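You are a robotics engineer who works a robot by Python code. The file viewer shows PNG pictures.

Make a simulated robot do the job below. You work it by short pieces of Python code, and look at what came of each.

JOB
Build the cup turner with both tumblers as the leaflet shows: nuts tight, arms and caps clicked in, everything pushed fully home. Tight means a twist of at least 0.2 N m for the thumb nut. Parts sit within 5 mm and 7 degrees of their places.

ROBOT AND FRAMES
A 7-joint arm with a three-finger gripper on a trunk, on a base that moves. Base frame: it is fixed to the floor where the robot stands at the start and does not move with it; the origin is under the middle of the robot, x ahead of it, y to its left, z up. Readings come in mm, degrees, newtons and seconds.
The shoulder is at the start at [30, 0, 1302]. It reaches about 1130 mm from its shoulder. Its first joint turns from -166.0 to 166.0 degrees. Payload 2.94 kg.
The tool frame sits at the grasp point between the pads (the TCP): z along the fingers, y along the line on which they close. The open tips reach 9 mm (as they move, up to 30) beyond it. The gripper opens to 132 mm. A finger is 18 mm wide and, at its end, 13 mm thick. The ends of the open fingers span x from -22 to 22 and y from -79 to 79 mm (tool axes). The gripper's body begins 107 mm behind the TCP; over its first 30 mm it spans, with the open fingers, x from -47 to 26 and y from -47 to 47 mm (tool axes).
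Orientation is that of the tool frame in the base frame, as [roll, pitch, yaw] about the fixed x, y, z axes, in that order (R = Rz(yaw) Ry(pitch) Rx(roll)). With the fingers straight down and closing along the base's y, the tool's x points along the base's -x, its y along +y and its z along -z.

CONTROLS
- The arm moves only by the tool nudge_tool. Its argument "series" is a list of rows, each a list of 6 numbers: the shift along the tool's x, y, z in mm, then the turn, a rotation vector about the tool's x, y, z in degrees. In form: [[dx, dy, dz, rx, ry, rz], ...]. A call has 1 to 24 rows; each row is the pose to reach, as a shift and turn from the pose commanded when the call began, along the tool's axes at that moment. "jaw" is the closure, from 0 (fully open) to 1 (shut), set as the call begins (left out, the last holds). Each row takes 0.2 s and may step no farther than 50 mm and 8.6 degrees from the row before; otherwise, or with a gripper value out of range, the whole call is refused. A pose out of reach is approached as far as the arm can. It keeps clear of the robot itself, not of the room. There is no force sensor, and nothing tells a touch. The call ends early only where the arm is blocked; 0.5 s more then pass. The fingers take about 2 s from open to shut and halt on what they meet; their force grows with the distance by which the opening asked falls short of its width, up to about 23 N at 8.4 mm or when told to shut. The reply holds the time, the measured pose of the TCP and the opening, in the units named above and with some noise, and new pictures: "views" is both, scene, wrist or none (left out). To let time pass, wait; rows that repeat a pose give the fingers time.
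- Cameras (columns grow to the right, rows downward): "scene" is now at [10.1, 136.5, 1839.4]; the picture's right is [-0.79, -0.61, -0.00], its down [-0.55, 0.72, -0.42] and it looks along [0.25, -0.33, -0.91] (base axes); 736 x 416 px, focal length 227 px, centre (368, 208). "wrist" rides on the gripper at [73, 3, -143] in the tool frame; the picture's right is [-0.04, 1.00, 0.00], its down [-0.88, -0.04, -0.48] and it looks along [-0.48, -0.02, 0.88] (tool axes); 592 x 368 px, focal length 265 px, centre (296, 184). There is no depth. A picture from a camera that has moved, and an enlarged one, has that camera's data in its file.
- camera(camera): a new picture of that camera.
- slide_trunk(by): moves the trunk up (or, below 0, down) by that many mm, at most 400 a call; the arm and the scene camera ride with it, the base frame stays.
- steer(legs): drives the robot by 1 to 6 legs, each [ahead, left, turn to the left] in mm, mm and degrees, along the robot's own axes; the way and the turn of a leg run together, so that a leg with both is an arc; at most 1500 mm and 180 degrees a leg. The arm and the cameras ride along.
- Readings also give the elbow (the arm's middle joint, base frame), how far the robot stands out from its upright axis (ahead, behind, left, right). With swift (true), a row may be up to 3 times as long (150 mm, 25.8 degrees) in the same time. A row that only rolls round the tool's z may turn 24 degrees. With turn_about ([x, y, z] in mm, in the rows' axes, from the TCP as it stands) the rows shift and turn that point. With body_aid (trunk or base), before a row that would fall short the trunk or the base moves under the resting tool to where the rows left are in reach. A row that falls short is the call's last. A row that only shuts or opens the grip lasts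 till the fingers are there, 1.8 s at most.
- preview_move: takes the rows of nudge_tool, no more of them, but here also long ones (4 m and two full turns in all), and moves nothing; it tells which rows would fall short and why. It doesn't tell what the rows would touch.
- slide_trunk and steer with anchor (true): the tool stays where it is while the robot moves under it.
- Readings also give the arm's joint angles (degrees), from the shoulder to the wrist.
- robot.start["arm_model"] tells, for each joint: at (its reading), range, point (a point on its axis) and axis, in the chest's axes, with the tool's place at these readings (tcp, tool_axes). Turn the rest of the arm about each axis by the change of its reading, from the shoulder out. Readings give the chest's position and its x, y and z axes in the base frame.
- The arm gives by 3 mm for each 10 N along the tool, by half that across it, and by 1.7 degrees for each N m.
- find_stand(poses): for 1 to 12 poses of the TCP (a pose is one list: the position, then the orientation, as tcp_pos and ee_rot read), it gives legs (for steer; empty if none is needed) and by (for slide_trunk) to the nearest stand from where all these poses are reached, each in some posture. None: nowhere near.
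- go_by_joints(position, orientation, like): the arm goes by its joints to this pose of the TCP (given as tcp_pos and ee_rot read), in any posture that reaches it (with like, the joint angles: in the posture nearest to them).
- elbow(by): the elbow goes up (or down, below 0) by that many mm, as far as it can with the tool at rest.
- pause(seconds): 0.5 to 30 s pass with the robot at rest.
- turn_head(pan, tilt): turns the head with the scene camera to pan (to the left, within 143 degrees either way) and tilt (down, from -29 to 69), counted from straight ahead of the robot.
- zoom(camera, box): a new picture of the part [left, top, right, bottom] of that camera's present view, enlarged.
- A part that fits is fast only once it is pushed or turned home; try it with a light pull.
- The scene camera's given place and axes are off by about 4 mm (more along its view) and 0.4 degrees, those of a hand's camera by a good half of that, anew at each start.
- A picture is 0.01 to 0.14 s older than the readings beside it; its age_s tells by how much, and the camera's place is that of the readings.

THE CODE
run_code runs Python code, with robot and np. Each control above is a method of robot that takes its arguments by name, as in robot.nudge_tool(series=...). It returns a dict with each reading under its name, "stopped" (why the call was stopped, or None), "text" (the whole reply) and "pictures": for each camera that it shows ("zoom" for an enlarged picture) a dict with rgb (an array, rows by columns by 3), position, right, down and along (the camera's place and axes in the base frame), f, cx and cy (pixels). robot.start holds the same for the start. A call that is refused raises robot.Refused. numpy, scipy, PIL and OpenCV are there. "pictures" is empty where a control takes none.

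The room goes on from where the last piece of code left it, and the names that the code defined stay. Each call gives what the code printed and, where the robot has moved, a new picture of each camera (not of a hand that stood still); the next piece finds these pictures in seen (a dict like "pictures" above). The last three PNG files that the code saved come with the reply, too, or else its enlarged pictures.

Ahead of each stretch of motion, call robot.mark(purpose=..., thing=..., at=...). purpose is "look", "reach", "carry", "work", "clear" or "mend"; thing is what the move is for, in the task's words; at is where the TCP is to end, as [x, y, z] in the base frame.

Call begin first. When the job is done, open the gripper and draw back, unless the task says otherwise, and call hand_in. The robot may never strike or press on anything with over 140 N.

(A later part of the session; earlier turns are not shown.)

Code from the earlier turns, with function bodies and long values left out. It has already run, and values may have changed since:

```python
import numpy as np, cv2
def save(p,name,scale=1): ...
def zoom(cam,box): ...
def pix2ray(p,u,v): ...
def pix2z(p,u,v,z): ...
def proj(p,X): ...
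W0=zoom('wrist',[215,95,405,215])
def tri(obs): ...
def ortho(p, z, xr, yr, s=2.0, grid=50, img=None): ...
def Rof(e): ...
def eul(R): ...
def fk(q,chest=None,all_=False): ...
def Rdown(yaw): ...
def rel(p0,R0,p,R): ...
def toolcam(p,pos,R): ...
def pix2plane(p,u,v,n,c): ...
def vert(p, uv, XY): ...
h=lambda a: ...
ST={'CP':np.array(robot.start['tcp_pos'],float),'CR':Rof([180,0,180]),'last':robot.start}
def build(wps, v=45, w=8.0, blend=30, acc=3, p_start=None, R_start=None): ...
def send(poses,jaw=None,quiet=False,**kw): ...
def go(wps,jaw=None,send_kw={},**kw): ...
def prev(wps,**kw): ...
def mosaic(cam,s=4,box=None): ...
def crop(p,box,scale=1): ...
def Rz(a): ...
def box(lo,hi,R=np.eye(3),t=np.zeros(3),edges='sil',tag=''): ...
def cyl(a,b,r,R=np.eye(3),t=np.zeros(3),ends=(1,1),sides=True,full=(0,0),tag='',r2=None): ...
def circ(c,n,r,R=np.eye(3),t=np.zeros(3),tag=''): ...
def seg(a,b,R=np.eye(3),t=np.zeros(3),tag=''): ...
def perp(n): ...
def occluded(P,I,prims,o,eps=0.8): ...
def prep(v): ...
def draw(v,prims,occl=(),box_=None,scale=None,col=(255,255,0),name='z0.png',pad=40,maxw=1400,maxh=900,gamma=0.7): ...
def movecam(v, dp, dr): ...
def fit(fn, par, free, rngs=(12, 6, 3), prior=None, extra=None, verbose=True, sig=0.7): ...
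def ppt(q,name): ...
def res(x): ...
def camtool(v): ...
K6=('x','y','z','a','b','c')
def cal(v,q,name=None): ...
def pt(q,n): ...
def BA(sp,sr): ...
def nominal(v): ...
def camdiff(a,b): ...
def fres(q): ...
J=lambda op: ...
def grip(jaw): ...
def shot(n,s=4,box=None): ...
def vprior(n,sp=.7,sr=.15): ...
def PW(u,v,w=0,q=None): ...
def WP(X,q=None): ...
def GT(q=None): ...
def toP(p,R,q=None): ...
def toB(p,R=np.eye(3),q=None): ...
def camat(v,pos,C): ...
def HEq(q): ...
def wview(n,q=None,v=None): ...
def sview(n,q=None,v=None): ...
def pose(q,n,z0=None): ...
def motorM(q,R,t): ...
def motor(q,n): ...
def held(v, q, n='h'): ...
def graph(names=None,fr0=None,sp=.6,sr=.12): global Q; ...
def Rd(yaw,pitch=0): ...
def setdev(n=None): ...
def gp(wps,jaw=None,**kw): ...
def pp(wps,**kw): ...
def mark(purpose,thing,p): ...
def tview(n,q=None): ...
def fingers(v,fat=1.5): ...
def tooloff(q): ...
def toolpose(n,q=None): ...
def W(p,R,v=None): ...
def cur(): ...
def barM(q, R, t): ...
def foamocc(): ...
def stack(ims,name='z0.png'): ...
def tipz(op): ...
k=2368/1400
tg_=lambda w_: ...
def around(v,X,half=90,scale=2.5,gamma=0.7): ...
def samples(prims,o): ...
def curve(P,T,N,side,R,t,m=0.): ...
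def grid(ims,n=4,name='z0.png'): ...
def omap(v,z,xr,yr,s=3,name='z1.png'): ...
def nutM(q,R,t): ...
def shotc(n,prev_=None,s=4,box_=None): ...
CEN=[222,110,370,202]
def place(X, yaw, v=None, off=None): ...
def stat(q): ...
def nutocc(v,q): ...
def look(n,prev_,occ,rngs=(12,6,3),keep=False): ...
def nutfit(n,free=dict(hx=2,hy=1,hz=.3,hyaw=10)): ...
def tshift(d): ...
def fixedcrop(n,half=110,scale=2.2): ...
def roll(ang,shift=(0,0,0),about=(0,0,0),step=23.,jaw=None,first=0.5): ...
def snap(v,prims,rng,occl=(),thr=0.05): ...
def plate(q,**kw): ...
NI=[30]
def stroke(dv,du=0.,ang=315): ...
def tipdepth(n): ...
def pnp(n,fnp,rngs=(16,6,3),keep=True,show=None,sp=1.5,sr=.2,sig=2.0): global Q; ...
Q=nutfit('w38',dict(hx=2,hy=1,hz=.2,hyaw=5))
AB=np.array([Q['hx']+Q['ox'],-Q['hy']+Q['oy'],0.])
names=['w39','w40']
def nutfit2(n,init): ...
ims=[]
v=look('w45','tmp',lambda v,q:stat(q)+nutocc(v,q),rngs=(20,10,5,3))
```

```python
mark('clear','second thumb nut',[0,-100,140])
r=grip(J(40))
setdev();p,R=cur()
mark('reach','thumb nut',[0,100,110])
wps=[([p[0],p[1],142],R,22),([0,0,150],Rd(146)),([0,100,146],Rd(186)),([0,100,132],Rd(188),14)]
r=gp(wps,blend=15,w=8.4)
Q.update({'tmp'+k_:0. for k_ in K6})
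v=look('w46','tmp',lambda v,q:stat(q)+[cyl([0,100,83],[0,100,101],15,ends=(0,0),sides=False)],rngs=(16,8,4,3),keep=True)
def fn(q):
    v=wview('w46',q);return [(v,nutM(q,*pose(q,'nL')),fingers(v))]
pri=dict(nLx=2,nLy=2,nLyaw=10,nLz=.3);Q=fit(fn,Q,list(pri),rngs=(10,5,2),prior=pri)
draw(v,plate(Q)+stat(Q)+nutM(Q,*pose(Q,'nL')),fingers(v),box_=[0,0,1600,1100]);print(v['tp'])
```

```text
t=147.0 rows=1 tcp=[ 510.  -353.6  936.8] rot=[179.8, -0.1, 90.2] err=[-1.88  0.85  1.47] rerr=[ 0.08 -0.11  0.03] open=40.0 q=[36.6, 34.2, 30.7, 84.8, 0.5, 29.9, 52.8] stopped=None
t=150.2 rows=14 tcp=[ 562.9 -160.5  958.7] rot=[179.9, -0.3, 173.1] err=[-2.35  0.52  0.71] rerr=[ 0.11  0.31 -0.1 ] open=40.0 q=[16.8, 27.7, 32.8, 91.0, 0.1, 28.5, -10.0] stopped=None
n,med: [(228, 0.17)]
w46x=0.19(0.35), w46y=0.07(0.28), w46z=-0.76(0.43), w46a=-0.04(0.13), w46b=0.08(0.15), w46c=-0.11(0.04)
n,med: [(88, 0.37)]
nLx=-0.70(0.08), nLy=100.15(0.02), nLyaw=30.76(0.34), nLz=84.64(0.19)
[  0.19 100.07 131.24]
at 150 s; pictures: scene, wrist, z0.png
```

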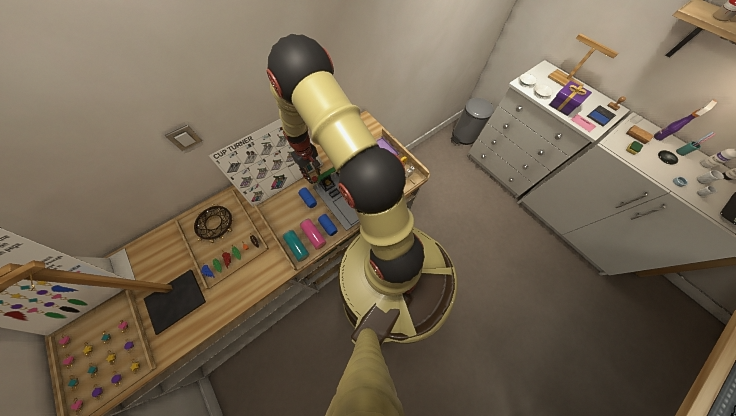

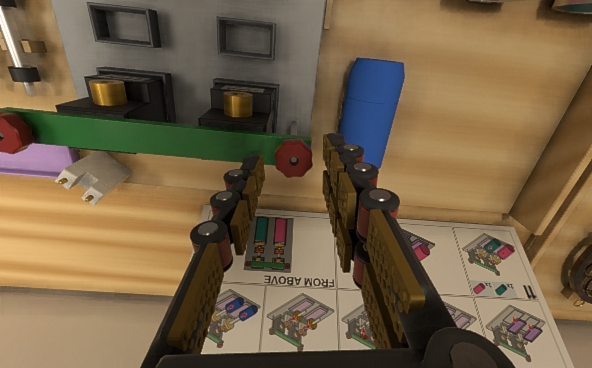

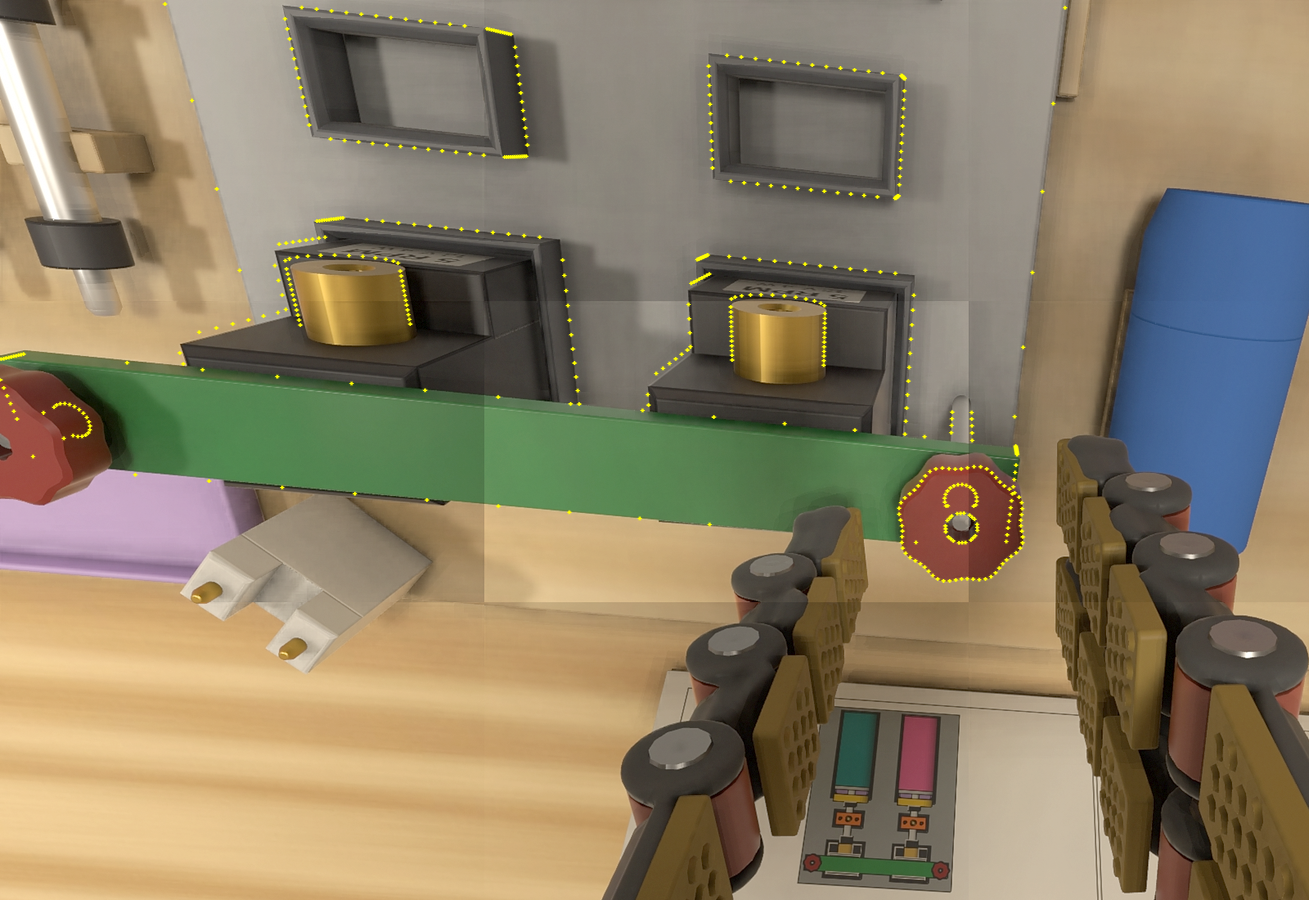

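```python
setdev('w46');Q.update(hx=0.2,hy=-0.8,hz=-25.3)
r=gp([place([-0.2,100,84.2],188.2,10)])
AB=np.array([Q['hx']+Q['ox'],-Q['hy']+Q['oy'],0.])
mark('work','thumb nut',[0,100,109.5])
r=roll(80,tshift([0,0,-0.2]),AB,jaw=1.0,step=16)
shotc('w47','w46',4,CEN)
ims=[]
for ya in (0,11,22,33):
    q,fn=nutfit2('w47',dict(hx=0.2,hy=-.8,hz=-25.3,hyaw=ya,dz=3))
grid([fixedcrop(n,110,2.2) for n in ('w35','w47')],5)
```

```text
t=151.3 rows=4 tcp=[ 562.2 -160.5  939.2] rot=[179.7, 0.1, 173.5] err=[-2.77  1.28  2.95] rerr=[ 0.24 -0.02 -0.  ] open=40.0 q=[17.0, 29.5, 33.8, 90.2, 0.6, 26.2, -11.0] stopped=None
t=153.9 rows=6 tcp=[ 562.2 -159.3  938. ] err=[-0.75  2.03  1.95] rerr=[0.15 0.13 0.09] open=26.5 q=[16.9, 29.3, 34.1, 90.1, 0.7, 26.3, 68.8] stopped=None
n,med: [(62, 0.73)]
hx=0.44(0.17), hy=-0.52(0.03), hz=-23.57(0.33), hyaw=-0.73(0.58), dz=3.60(0.27)
n,med: [(60, 1.11)]
hx=1.87(0.16), hy=-0.89(0.04), hz=-21.76(0.32), hyaw=11.13(0.56), dz=2.78(0.30)
n,med: [(59, 0.65)]
hx=1.33(0.17), hy=-1.18(0.04), hz=-22.03(0.35), hyaw=25.94(0.60), dz=2.96(0.30)
n,med: [(50, 0.75)]
hx=0.78(0.17), hy=-1.04(0.04), hz=-25.10(0.38), hyaw=35.06(0.71), dz=-0.25(0.36)
at 154 s; pictures: scene, wrist, z0.png
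```

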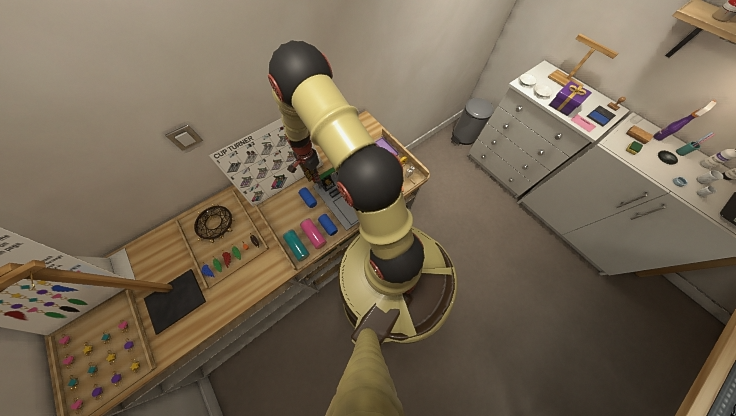

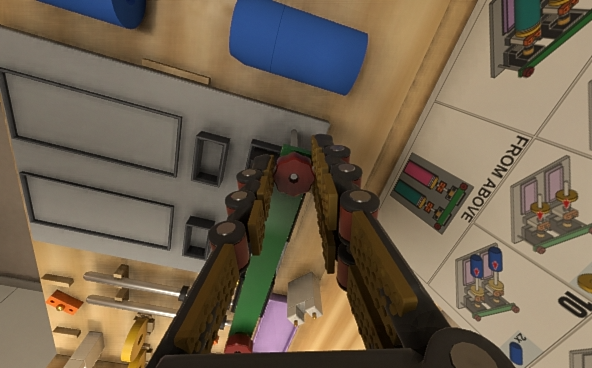

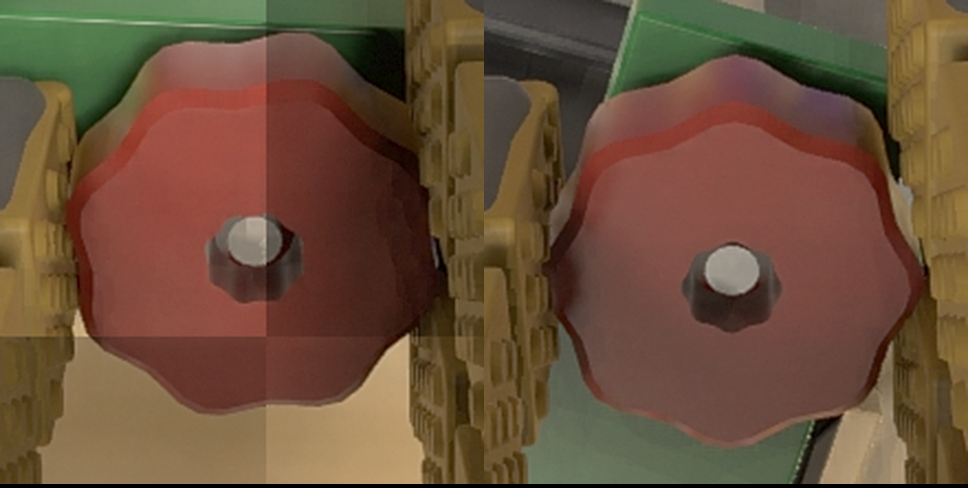

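```python
q,fn=nutfit2('w47',dict(hx=-1.5,hy=-.3,hz=-24.5,hyaw=-2,dz=3))
Q.update({'tmp'+k_:0. for k_ in K6});Q['tmpy']=1
v=look('w48','tmp',lambda v,q:stat(q)+nutocc(v,q),rngs=(20,10,5,3));print(v['tp'],eul(v['tR']))
R,t=held(v,q);print(t,eul(R)[2]%45)
draw(v,plate(Q)+stat(Q),fingers(v),box_=[0,0,2368,1472],maxw=1000);
```

```text
n,med: [(105, 0.28)]
hx=-1.71(0.10), hy=-0.27(0.02), hz=-24.60(0.20), hyaw=-3.64(0.32), dz=3.10(0.09)
n,med: [(312, 0.15)]
w48x=0.15(0.12), w48y=2.70(0.18), w48z=-0.13(0.37), w48a=0.08(0.08), w48b=0.07(0.06), w48c=0.26(0.03)
[ -0.94 102.19 109.93] [179.95  -0.11 108.57]
[ -0.13 100.71  85.32] 14.928431329086365
at 154 s; pictures: z0.png
```

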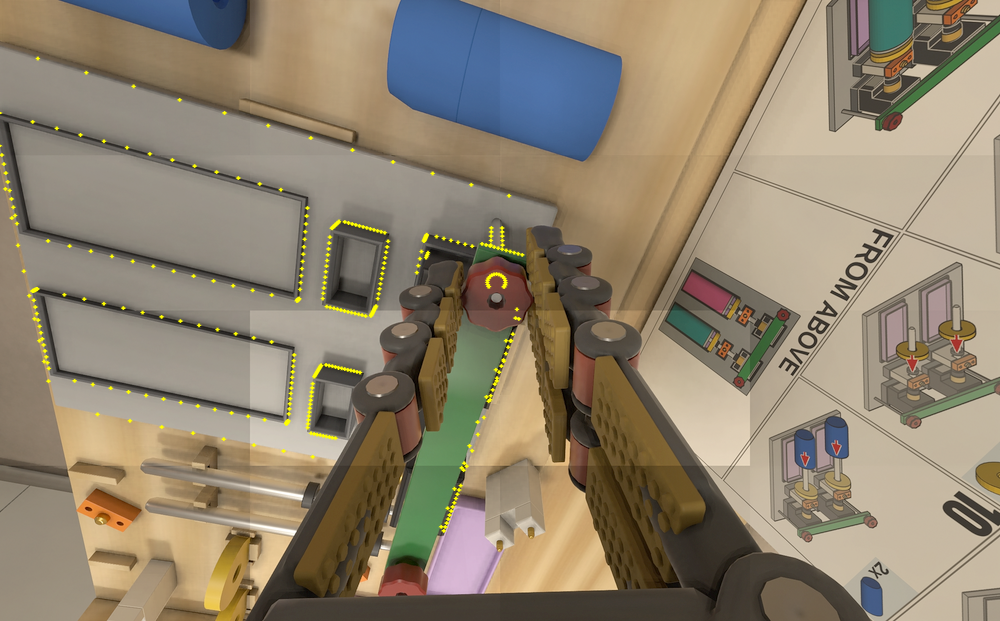

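```python
r=roll(24,(0,0,0),AB,step=8)
Q.update({'tmp'+k_:Q['w48'+k_] for k_ in K6})
v=look('w49','tmp',lambda v,q:stat(q)+nutocc(v,q),rngs=(20,10,5,3));print(v['tp'],eul(v['tR']))
for ya in (-3,8,20,31):
    q,fn=nutfit2('w49',dict(hx=-1.6,hy=-.4,hz=-24.6,hyaw=ya,dz=3));R,t=held(v,q);print(t,eul(R)[2]%45)
grid([fixedcrop(n,110,2.2) for n in ('w47','w49')],5)
```

```text
t=155.3 rows=4 tcp=[ 563.  -158.6  937.8] err=[0.34 2.12 1.75] rerr=[-0.02 -0.11  0.39] open=26.0 q=[16.9, 29.1, 34.2, 90.3, 0.8, 25.9, 92.5] stopped=None
n,med: [(216, 0.17)]
w49x=1.48(0.15), w49y=2.34(0.25), w49z=-0.29(0.44), w49a=0.08(0.09), w49b=-0.08(0.08), w49c=0.35(0.04)
[  0.27 102.15 109.77] [179.85  -0.14  84.65]
n,med: [(104, 0.2)]
hx=-1.52(0.10), hy=-0.11(0.02), hz=-24.62(0.20), hyaw=-0.86(0.32), dz=3.07(0.08)
[  0.3  100.69  85.15] 38.79240703285092
n,med: [(104, 0.22)]
hx=-1.51(0.10), hy=-0.11(0.02), hz=-24.60(0.20), hyaw=-0.82(0.32), dz=3.07(0.08)
[  0.3  100.7   85.17] 38.83202286879079
n,med: [(80, 0.62)]
hx=-2.12(0.19), hy=-0.05(0.03), hz=-25.45(0.39), hyaw=18.38(0.73), dz=3.45(0.13)
[  0.19 100.1   84.32] 13.037659858684606
n,med: [(101, 0.15)]
hx=-1.46(0.10), hy=-0.12(0.02), hz=-24.54(0.21), hyaw=44.07(0.33), dz=3.03(0.09)
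[  0.32 100.75  85.23] 38.72179150203647
at 155 s; pictures: scene, wrist, z0.png
```

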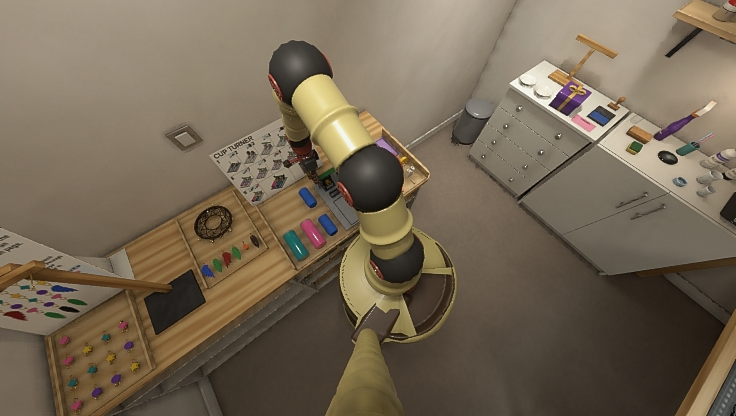

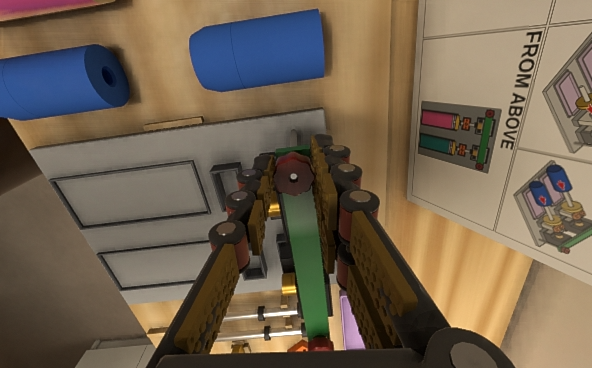

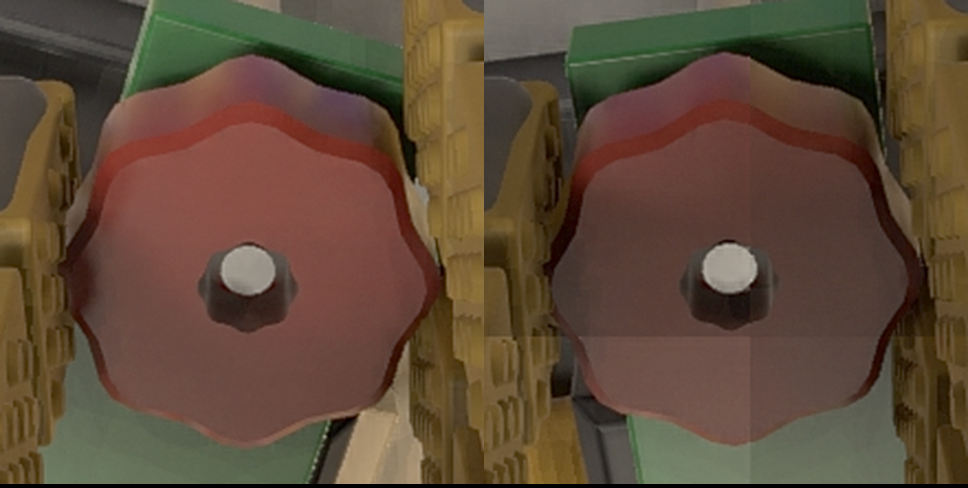

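```python
r=roll(40,(0,0,0),AB,step=10)
Q.update({'tmp'+k_:Q['w49'+k_] for k_ in K6});Q['tmpx']=2.2;Q['tmpy']=1.2
v=look('w50','tmp',lambda v,q:stat(q)+nutocc(v,q),rngs=(20,10,5,3));print(v['tp'],eul(v['tR']))
for ya in (0,12,24,35):
    q,fn=nutfit2('w50',dict(hx=-1.6,hy=-.2,hz=-24.6,hyaw=ya,dz=3));R,t=held(v,q);print(t,eul(R)[2]%45)
grid([fixedcrop(n,110,2.2) for n in ('w49','w50')],5)
```

```text
t=156.6 rows=5 tcp=[ 563.1 -158.8  938. ] err=[0.31 0.82 1.95] rerr=[-0.15 -0.52  0.29] open=26.7 q=[16.9, 28.8, 34.5, 90.4, 0.7, 25.4, 132.8] stopped=None
n,med: [(142, 0.32)]
w50x=3.06(0.26), w50y=0.51(0.29), w50z=-1.22(0.51), w50a=0.04(0.14), w50b=-0.14(0.13), w50c=0.17(0.05)
[  1.97 100.88 108.84] [179.9   -0.21  44.48]
n,med: [(103, 0.33)]
hx=-1.30(0.10), hy=-0.05(0.02), hz=-24.62(0.21), hyaw=4.23(0.32), dz=3.02(0.11)
[ 1.17 99.97 84.22] 3.71605863630716
n,med: [(103, 0.32)]
hx=-1.30(0.10), hy=-0.04(0.02), hz=-24.63(0.21), hyaw=4.27(0.32), dz=3.03(0.11)
[ 1.17 99.97 84.21] 3.7475825583927147
n,med: [(90, 0.78)]
hx=-0.48(0.19), hy=-0.14(0.03), hz=-22.46(0.35), hyaw=27.40(0.53), dz=3.52(0.13)
[  1.81 100.47  86.38] 26.876140253198557
n,med: [(91, 0.63)]
hx=-0.02(0.15), hy=-0.17(0.03), hz=-22.50(0.30), hyaw=44.08(0.55), dz=2.59(0.12)
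[  2.15 100.77  86.34] 43.55857031732583
at 157 s; pictures: scene, wrist, z0.png
```

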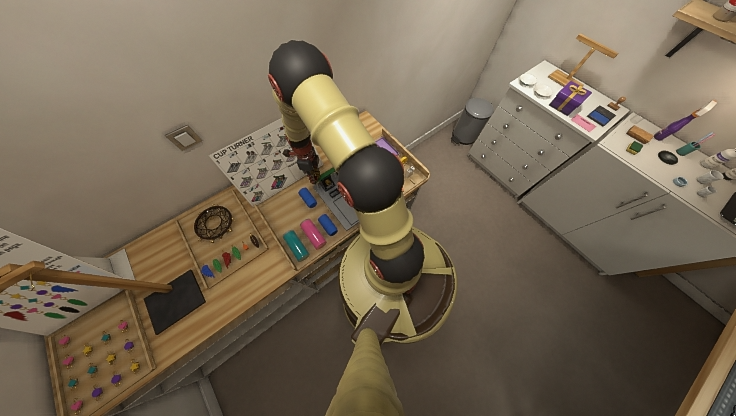

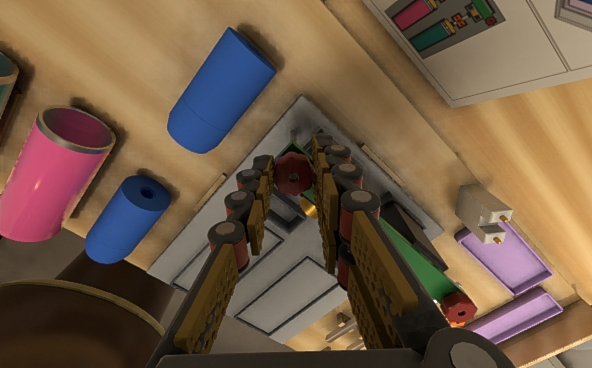

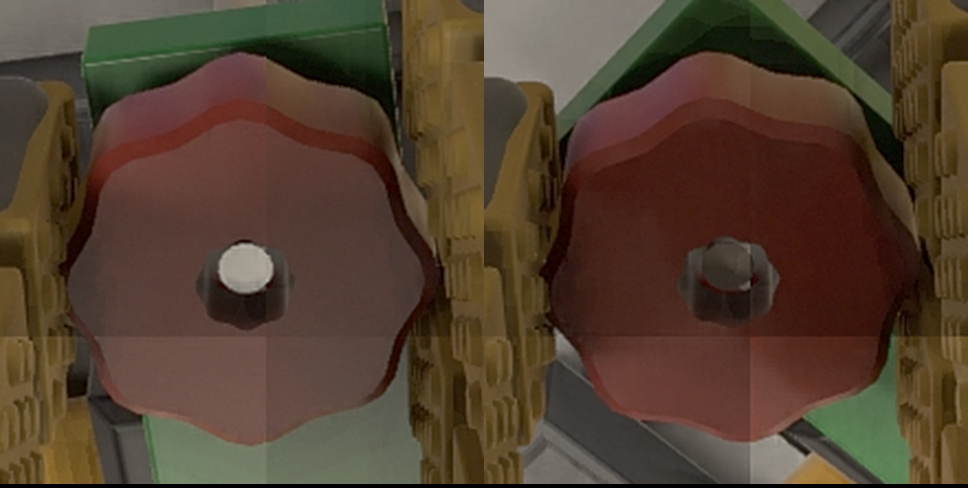

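```python
q,fn=nutfit2('w35',dict(hx=0.04,hy=-.82,hz=-25.8,hyaw=25.6,dz=3))
r=roll(34,(0,0,0),AB,step=10)
Q.update({'tmp'+k_:Q['w50'+k_] for k_ in K6});Q['tmpx']=2.5;Q['tmpy']=-.5
v=look('w51','tmp',lambda v,q:stat(q)+nutocc(v,q),rngs=(20,10,5,3));print(v['tp'],eul(v['tR']))
for ya in (0,12,24,35):
    q,fn=nutfit2('w51',dict(hx=-1.3,hy=-.2,hz=-24.6,hyaw=ya,dz=3));R,t=held(v,q);print(t,eul(R)[2]%45)
grid([fixedcrop(n,110,2.2) for n in ('w50','w51')],5)
```

```text
n,med: [(103, 0.24)]
hx=0.06(0.10), hy=-0.84(0.02), hz=-25.77(0.21), hyaw=25.62(0.33), dz=3.20(0.09)
t=158.0 rows=5 tcp=[ 563.5 -159.1  938.2] err=[ 0.06 -0.16  2.15] rerr=[-0.28 -0.27  0.09] open=26.5 q=[16.6, 29.9, 32.6, 91.3, -0.2, 25.5, 167.9] stopped=None
n,med: [(247, 0.35)]
w51x=2.79(0.24), w51y=0.01(0.24), w51z=0.35(0.46), w51a=-0.15(0.12), w51b=-0.13(0.10), w51c=0.20(0.04)
[  2.06 100.69 110.41] [179.85  -0.19  10.51]
n,med: [(107, 0.22)]
hx=-1.47(0.10), hy=-0.49(0.02), hz=-25.05(0.19), hyaw=-6.53(0.31), dz=2.92(0.09)
[ 0.8  99.9  85.36] 3.980302628748207
n,med: [(85, 0.32)]
hx=-1.02(0.17), hy=-0.49(0.02), hz=-24.20(0.31), hyaw=6.37(0.46), dz=2.89(0.10)
[ 1.23 99.98 86.21] 16.87303932995504
n,med: [(97, 0.54)]
hx=-1.04(0.17), hy=-0.49(0.02), hz=-24.28(0.33), hyaw=28.84(0.65), dz=2.83(0.10)
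[ 1.22 99.98 86.13] 39.34264755356936
n,med: [(107, 0.24)]
hx=-1.47(0.10), hy=-0.49(0.02), hz=-25.05(0.19), hyaw=38.46(0.31), dz=2.92(0.09)
[ 0.8  99.9  85.36] 3.9650088869008187
at 158 s; pictures: scene, wrist, z0.png
```

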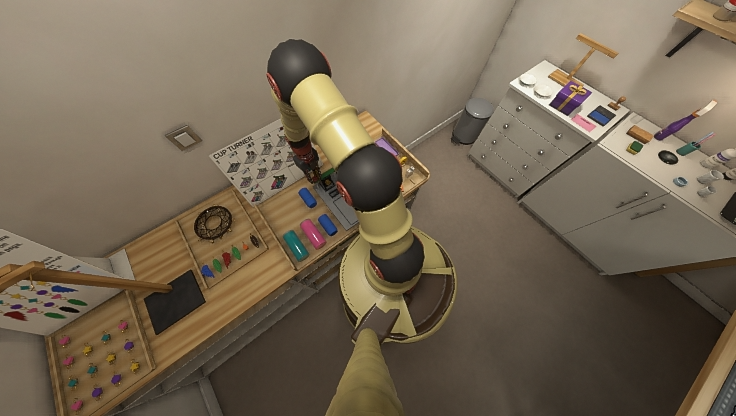

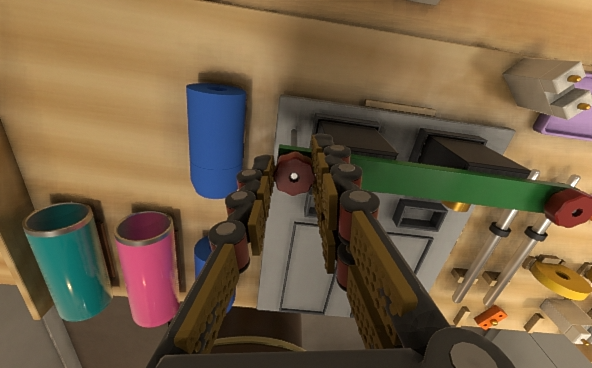

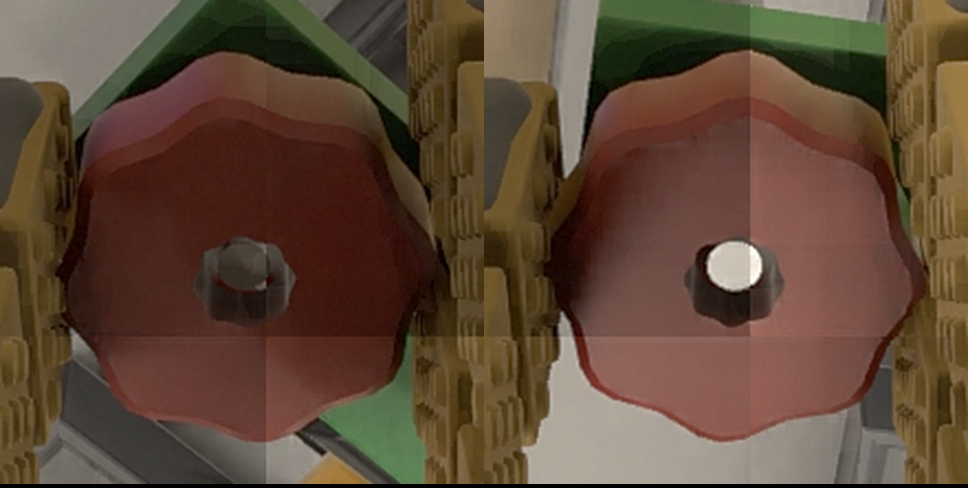

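```python
mark('clear','thumb nut',[0,100,140])
r=grip(J(40))
setdev();p,R=cur()
mark('reach','second thumb nut',[0,-100,110])
wps=[([p[0],p[1],142],R,22),([0,0,150],Rd(60)),([0,-100,146],Rd(108)),([0,-100,132],Rd(110),14)]
r=gp(wps,blend=15,w=8.4)
Q.update({'tmp'+k_:0. for k_ in K6});Q.update(nLx=0,nLy=100,nLz=83.6,nLyaw=4,nRx=0,nRy=-100,nRz=83.8,nRyaw=16.4)
def nuts(): return [cyl([0,s_,83],[0,s_,101],15,ends=(0,0),sides=False) for s_ in (100,-100)]
v=look('w52','tmp',lambda v,q:stat(q)+nuts(),rngs=(16,8,4,3),keep=True)
def fn(q):
    v=wview('w52',q);return [(v,nutM(q,*pose(q,'nR')),fingers(v))]
pri=dict(nRx=2,nRy=2,nRyaw=10,nRz=.3);Q=fit(fn,Q,list(pri),rngs=(10,5,2),prior=pri)
draw(v,plate(Q)+stat(Q)+nutM(Q,*pose(Q,'nR')),fingers(v),box_=[0,0,1800,1200],maxw=1100);print(v['tp'])
```

```text
t=159.0 rows=1 tcp=[ 562.7 -157.3  937.2] rot=[-179.9, 0.0, -4.6] err=[-0.74  1.64  1.15] rerr=[ 0.05  0.11 -0.11] open=40.1 q=[16.7, 30.1, 32.6, 91.2, 0.3, 25.8, 167.6] stopped=None
t=162.7 rows=16 tcp=[ 511.4 -354.2  959.3] rot=[-180.0, -0.3, 95.1] err=[-1.65  0.3   1.42] rerr=[ 0.27  0.05 -0.1 ] open=40.1 q=[36.5, 32.5, 29.9, 85.5, 0.3, 32.0, 48.2] stopped=None
n,med: [(138, 0.18)]
w52x=0.21(0.23), w52y=-0.06(0.36), w52z=-1.25(0.46), w52a=0.01(0.17), w52b=0.08(0.11), w52c=-0.17(0.06)
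n,med: [(88, 0.29)]
nRx=-0.03(0.03), nRy=-99.48(0.08), nRyaw=16.37(0.32), nRz=84.61(0.18)
[   0.21 -100.06  130.75]
at 163 s; pictures: scene, wrist, z0.png
```

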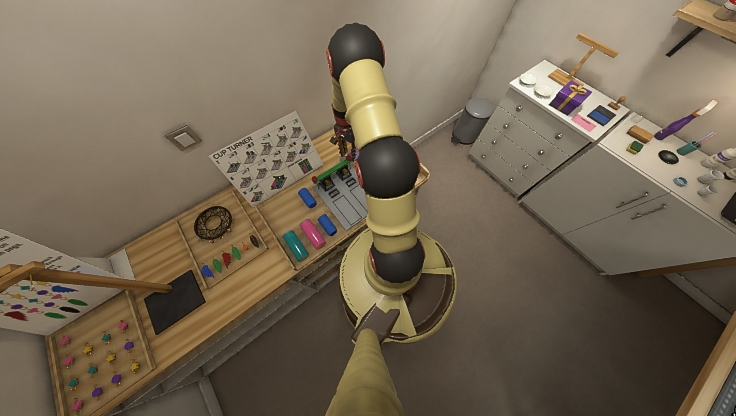

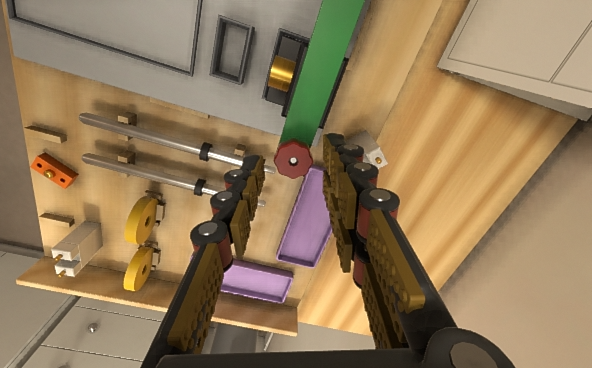

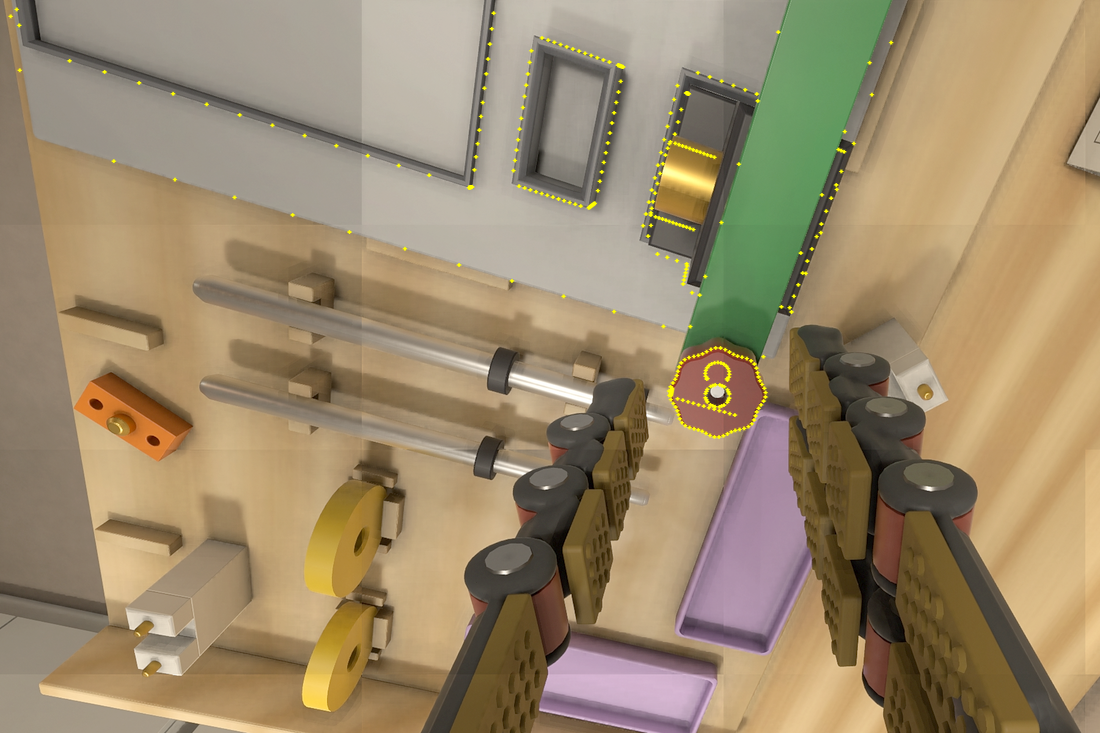

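```python
setdev('w52');Q.update(hx=-0.8,hy=-0.3,hz=-24.8)
r=gp([place([0,-99.8,84.2],110,10)])
AB=np.array([Q['hx']+Q['ox'],-Q['hy']+Q['oy'],0.])
mark('work','second thumb nut',[0,-100,109.5])
r=roll(66,tshift([0,0,-0.1]),AB,jaw=1.0,step=12)
Q.update({'tmp'+k_:0. for k_ in K6});Q['tmpx']=1.2;Q['tmpy']=.5
v=look('w53','tmp',lambda v,q:stat(q)+nuts(),rngs=(20,10,5,3));print(v['tp'],eul(v['tR']))
for ya in (0,12,24,35):
    q,fn=nutfit2('w53',dict(hx=-1.3,hy=-.2,hz=-24.6,hyaw=ya,dz=3));R,t=held(v,q);print(t,eul(R)[2]%45)
grid([fixedcrop(n,110,2.2) for n in ('w45','w53')],5)
```

```text
t=163.9 rows=4 tcp=[ 512.1 -353.   937.2] rot=[-180.0, 0.1, 95.3] err=[-0.46  0.42  1.08] rerr=[-0.09  0.09 -0.07] open=40.1 q=[36.4, 34.3, 30.6, 84.7, 0.2, 30.1, 48.2] stopped=None
t=166.5 rows=7 tcp=[ 511.9 -352.9  937.2] err=[-1.18 -0.24  1.18] rerr=[-0.4   0.22  0.13] open=26.6 q=[36.2, 34.0, 31.0, 84.6, -0.6, 30.0, 114.8] stopped=None
n,med: [(323, 0.26)]
w53x=-0.35(0.17), w53y=-0.46(0.17), w53z=-0.55(0.31), w53a=-0.33(0.08), w53b=0.21(0.07), w53c=0.16(0.03)
[ -0.19 -99.43 109.6 ] [179.84   0.33  44.33]
n,med: [(81, 0.93)]
hx=-0.65(0.18), hy=-0.68(0.04), hz=-24.53(0.36), hyaw=1.43(0.66), dz=-0.28(0.15)
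[  -0.24 -100.51   85.07] 0.7549175729492745
n,med: [(77, 0.78)]
hx=-0.79(0.17), hy=-0.55(0.03), hz=-23.52(0.39), hyaw=18.95(0.51), dz=0.92(0.15)
[  -0.42 -100.51   86.09] 18.28196523893547
n,med: [(77, 0.66)]
hx=-0.88(0.17), hy=-0.31(0.03), hz=-24.17(0.36), hyaw=25.12(0.55), dz=0.40(0.15)
[  -0.66 -100.41   85.43] 24.446526525267288
n,med: [(80, 0.86)]
hx=0.06(0.17), hy=-0.71(0.03), hz=-23.26(0.33), hyaw=40.78(0.56), dz=-0.33(0.14)
[   0.3  -100.03   86.34] 40.110643114291776
at 167 s; pictures: scene, wrist, z0.png
```

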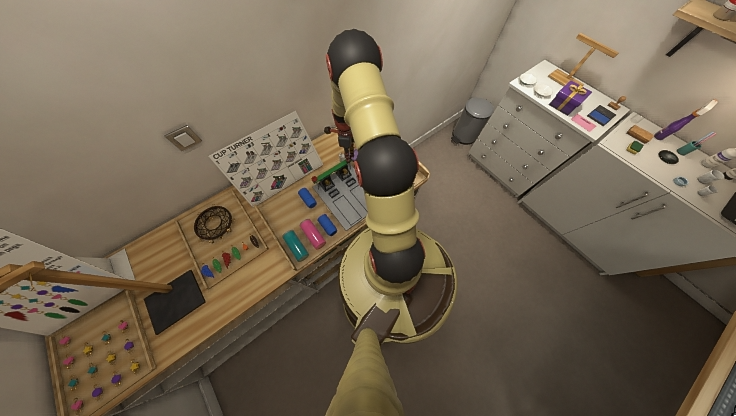

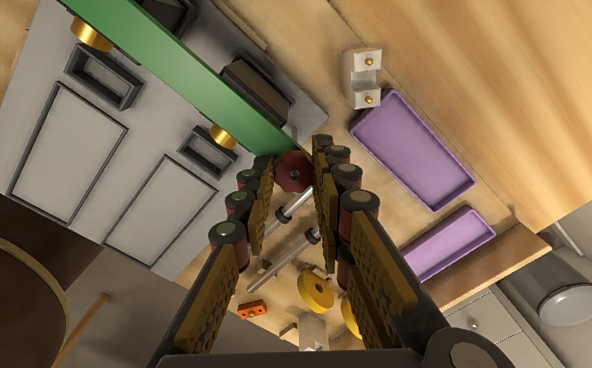

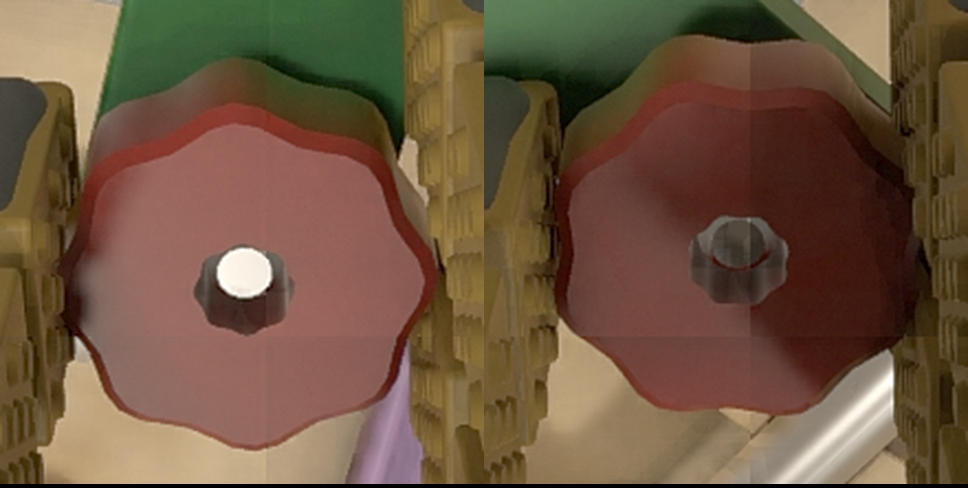

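```python
q,fn=nutfit2('w53',dict(hx=0.3,hy=-.7,hz=-24.6,hyaw=18,dz=3));R,t=held(wview('w53'),q);print(t,eul(R)[2]%45)
a=tri([(wview('w5'),823*k,71*k),(wview('w1'),572/.66,728/.66),(wview('w12'),748*k,672*k)]);b=tri([(wview('w5'),881*k,131*k),(wview('w1'),527/.66,706/.66),(wview('w12'),713*k,702*k)]);print(a,b)
c=tri([(wview('w0',v=W0),378/2.4,480/2.4),(wview('w45'),153*k,718*k)]);d=tri([(wview('w0',v=W0),513/2.4,502/2.4),(wview('w45'),141*k,680*k)]);print(c,d)
X=(a[0]+b[0])/2-[0,0,25]
grid([around(wview(n),X,200,1.15)['drawn'] for n in ('w5','w46','w53')],3)
```

```text
n,med: [(106, 0.34)]
hx=0.37(0.10), hy=-0.84(0.02), hz=-24.82(0.20), hyaw=16.94(0.32), dz=3.31(0.11)
[  0.6  -99.92  84.78] 16.268194979191776
(array([ 82.5 , -97.75,  46.39]), [0.2, 0.7, 0.5]) (array([  64.6 , -117.61,   47.3 ]), [0.5, 0.9, 0.6])
(array([-212.5 , -341.37,   47.93]), [0.0, 0.0]) (array([-213.56, -314.89,   47.86]), [0.1, 0.1])
at 167 s; pictures: z0.png
```

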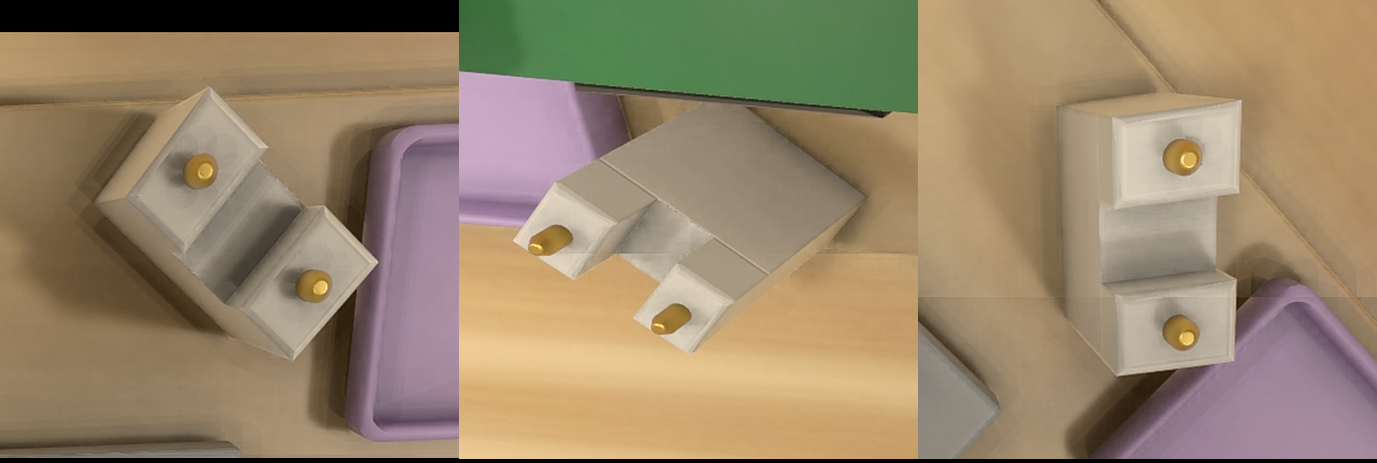

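```python
mark('clear','second thumb nut',[0,-100,140])
r=grip(J(38))
def postM(q,R,t):
    # long axis along local x
    a,b,s=q['pL']/2,q['pW']/2,q['pS']/2
    L=[box([-a,-b,0],[a,b,q['pB']],R,t,edges='sil noup'),box([s,-b,q['pB']],[a,b,q['pH']],R,t,edges='sil nobot'),box([-a,-b,q['pB']],[-s,b,q['pH']],R,t,edges='sil nobot')]
    L+=[cyl([sg*q['pp'],0,q['pH']+.6],[sg*q['pp'],0,q['pT']-2.2],q['pr'],R,t,ends=(1,0)) for sg in (1,-1)]
    L+=[circ([sg*q['pp'],0,q['pT']],[0,0,1],q['pr2'],R,t) for sg in (1,-1)]
    return L
Q.update(pL=40,pW=20,pS=13,pB=42,pH=54,pp=13.3,pT=62,pr=2.5,pr2=1.2,pAx=73.5,pAy=-107.6,pAyaw=48,pBx=-213,pBy=-328.1,pByaw=92.3)
def fn(q):
    L=[]
    for n in ('w5','w6','w46','w53','w12','w38'):
        v=wview(n,q);L.append((v,postM(q,*pose(q,'pA')),fingers(v)+stat(q)[(0 if n not in ('w5','w6') else 9):(6 if n=='w12' else 9)]))
    for n in ('w0','w45','w52'):
        v=wview(n,q);L.append((v,postM(q,*pose(q,'pB')),fingers(v)))
    return L
pri={k_:1.5 for k_ in 'pL pW pS pB pH pp pT pr pr2 pAx pAy pAyaw pBx pBy pByaw'.split()}
Q=fit(fn,Q,list(pri),rngs=(8,4,2),prior=pri)
grid([draw(*a,name=None,maxh=330,maxw=340,pad=15)['drawn'] for a in fn(Q)][1:],4)
```

```text
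t=167.5 rows=1 tcp=[ 511.1 -351.2  936.9] rot=[180.0, -0.2, 29.5] err=[-1.98  1.46  0.88] rerr=[ 0.1  -0.07  0.13] open=38.4 q=[36.4, 34.0, 31.0, 84.6, 0.5, 29.9, 113.8] stopped=None
n,med: [(264, 0.31), (261, 0.49), (247, 0.35), (257, 0.69), (250, 0.62), (184, 0.96), (252, 0.45), (241, 0.76), (251, 0.57)]
pL=39.90(0.02), pW=19.88(0.02), pS=13.41(0.03), pB=42.03(1.50), pH=56.36(0.03), pp=13.30(0.01), pT=63.65(0.03), pr=2.43(0.01), pr2=1.08(0.01), pAx=73.47(0.01), pAy=-107.67(0.01), pAyaw=48.94(0.03), pBx=-212.81(0.02), pBy=-328.07(0.02), pByaw=92.39(0.07)
at 168 s; pictures: scene, wrist, z0.png
```

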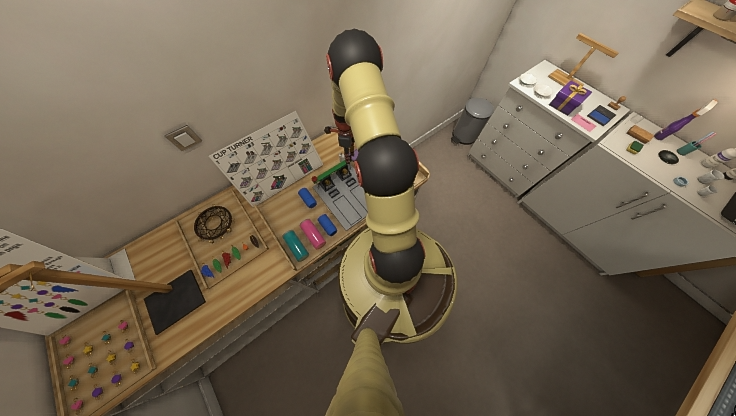

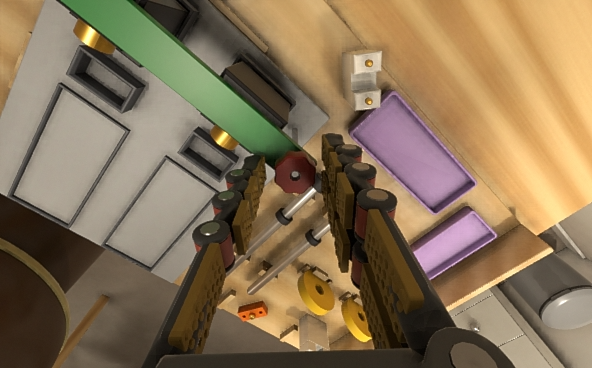

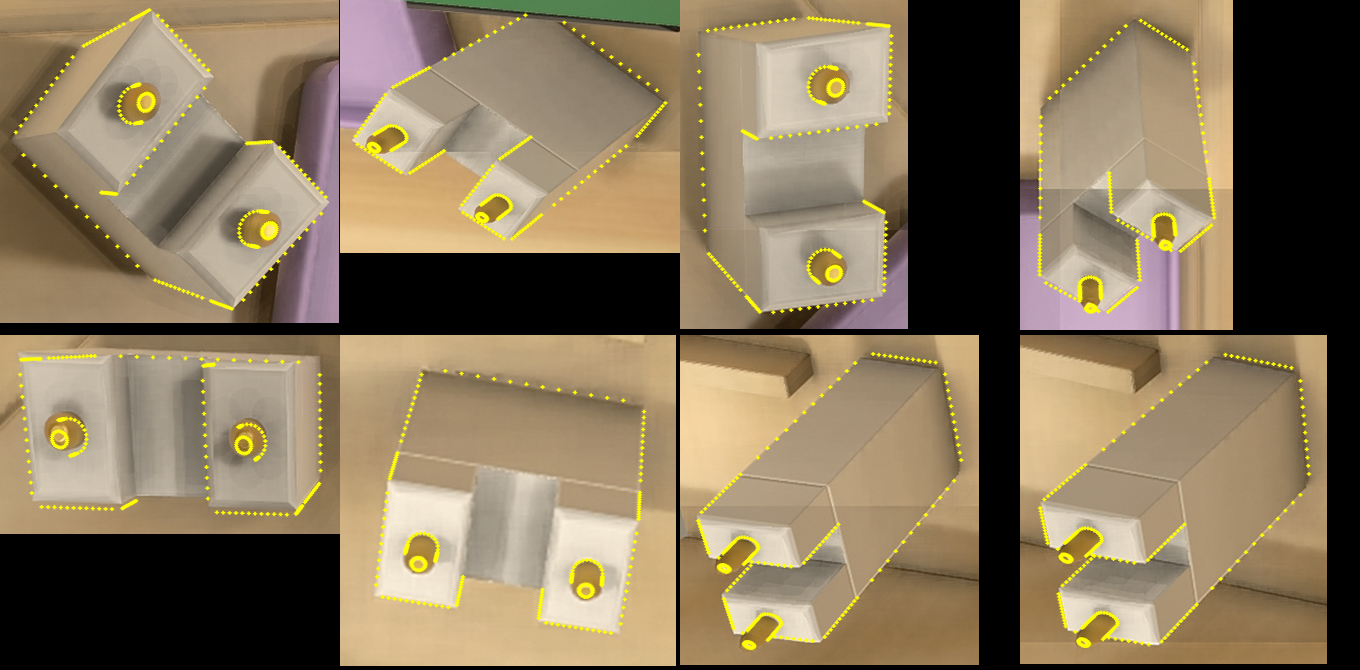

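```python
Q['pB']=44
setdev();p,R=cur()
mark('reach','bearing post',[Q['pAx'],Q['pAy'],36.8])
r=gp([([p[0],p[1],140],R,22),([Q['pAx']-8,Q['pAy'],135],Rd(48)),([Q['pAx'],Q['pAy'],85],Rd(Q['pAyaw']),22)],blend=20)
Q.update({'tmp'+k_:0. for k_ in K6})
v=look('w54','tmp',lambda v,q:stat(q)+nuts(),rngs=(16,8,4,3),keep=True)
def fn(q):
    v=wview('w54',q);return [(v,postM(q,*pose(q,'pA')),fingers(v))]
pri=dict(pAx=2,pAy=2,pAyaw=3);Q=fit(fn,Q,list(pri),rngs=(10,5,2),prior=pri)
def motorM(q,R,t):
    return [box([-q['md']/2,-q['mW']/2,0],[q['md']/2,q['mW']/2,q['mH']],R,t,edges='sil nobot'),box([-q['md']/2+0.3,-q['mW']/2,0],[q['mf'],q['mW']/2,q['mfh']],R,t,edges='sil nobot'),cyl([q['md']/2,0,q['ah']],[q['sl'],0,q['ah']],q['sr'],R,t,ends=(0,1),full=(0,1))]
Q.update(mRy=-53,mLy=51.3,mRx=0.3,mLx=0,mRyaw=180,mLyaw=180,ah=49)
def fn(q):
    L=[]
    for n in ('w46','w48','w49','w51','w52','w53','w54'):
        v=wview(n,q);L.append((v,stat(q),fingers(v)+nuts()+plate(q)))
    return L
pri={k_:1.5 for k_ in 'mLx mLy mLyaw mRx mRy mRyaw mH mfh ah barx baryaw barz'.split()}
Q=fit(fn,Q,list(pri),rngs=(10,5,2),prior=pri)
F_=fn(Q);grid([draw(*F_[i],name=None,maxh=450,maxw=700,pad=15)['drawn'] for i in (0,5,6)]+[draw(wview('w54'),postM(Q,*pose(Q,'pA')),fingers(wview('w54')),name=None,maxh=450)['drawn']],2)
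```

```text
t=170.3 rows=7 tcp=[ 579.4 -379.2  913.4] rot=[-179.7, 0.1, 34.2] err=[-2.34  0.67  2.5 ] rerr=[0.16 0.28 0.06] open=38.4 q=[34.6, 44.8, 26.5, 72.1, 0.0, 36.5, 111.1] stopped=None
n,med: [(238, 0.28)]
w54x=-0.69(0.14), w54y=0.70(0.17), w54z=0.68(0.40), w54a=-0.06(0.09), w54b=0.31(0.08), w54c=0.14(0.03)
n,med: [(267, 0.31)]
pAx=73.78(0.02), pAy=-107.58(0.02), pAyaw=48.93(0.04)
n,med: [(187, 0.51), (46, 0.3), (115, 0.33), (64, 0.73), (87, 0.38), (114, 0.5), (71, 0.78)]
mLx=-0.13(0.02), mLy=51.70(0.03), mLyaw=180.31(0.07), mRx=0.40(0.01), mRy=-52.42(0.02), mRyaw=179.84(0.04), mH=73.17(0.05), mfh=37.15(0.09), ah=49.63(0.03), barx=0.05(0.02), baryaw=89.50(0.01), barz=75.37(0.05)
at 170 s; pictures: scene, wrist, z0.png
```

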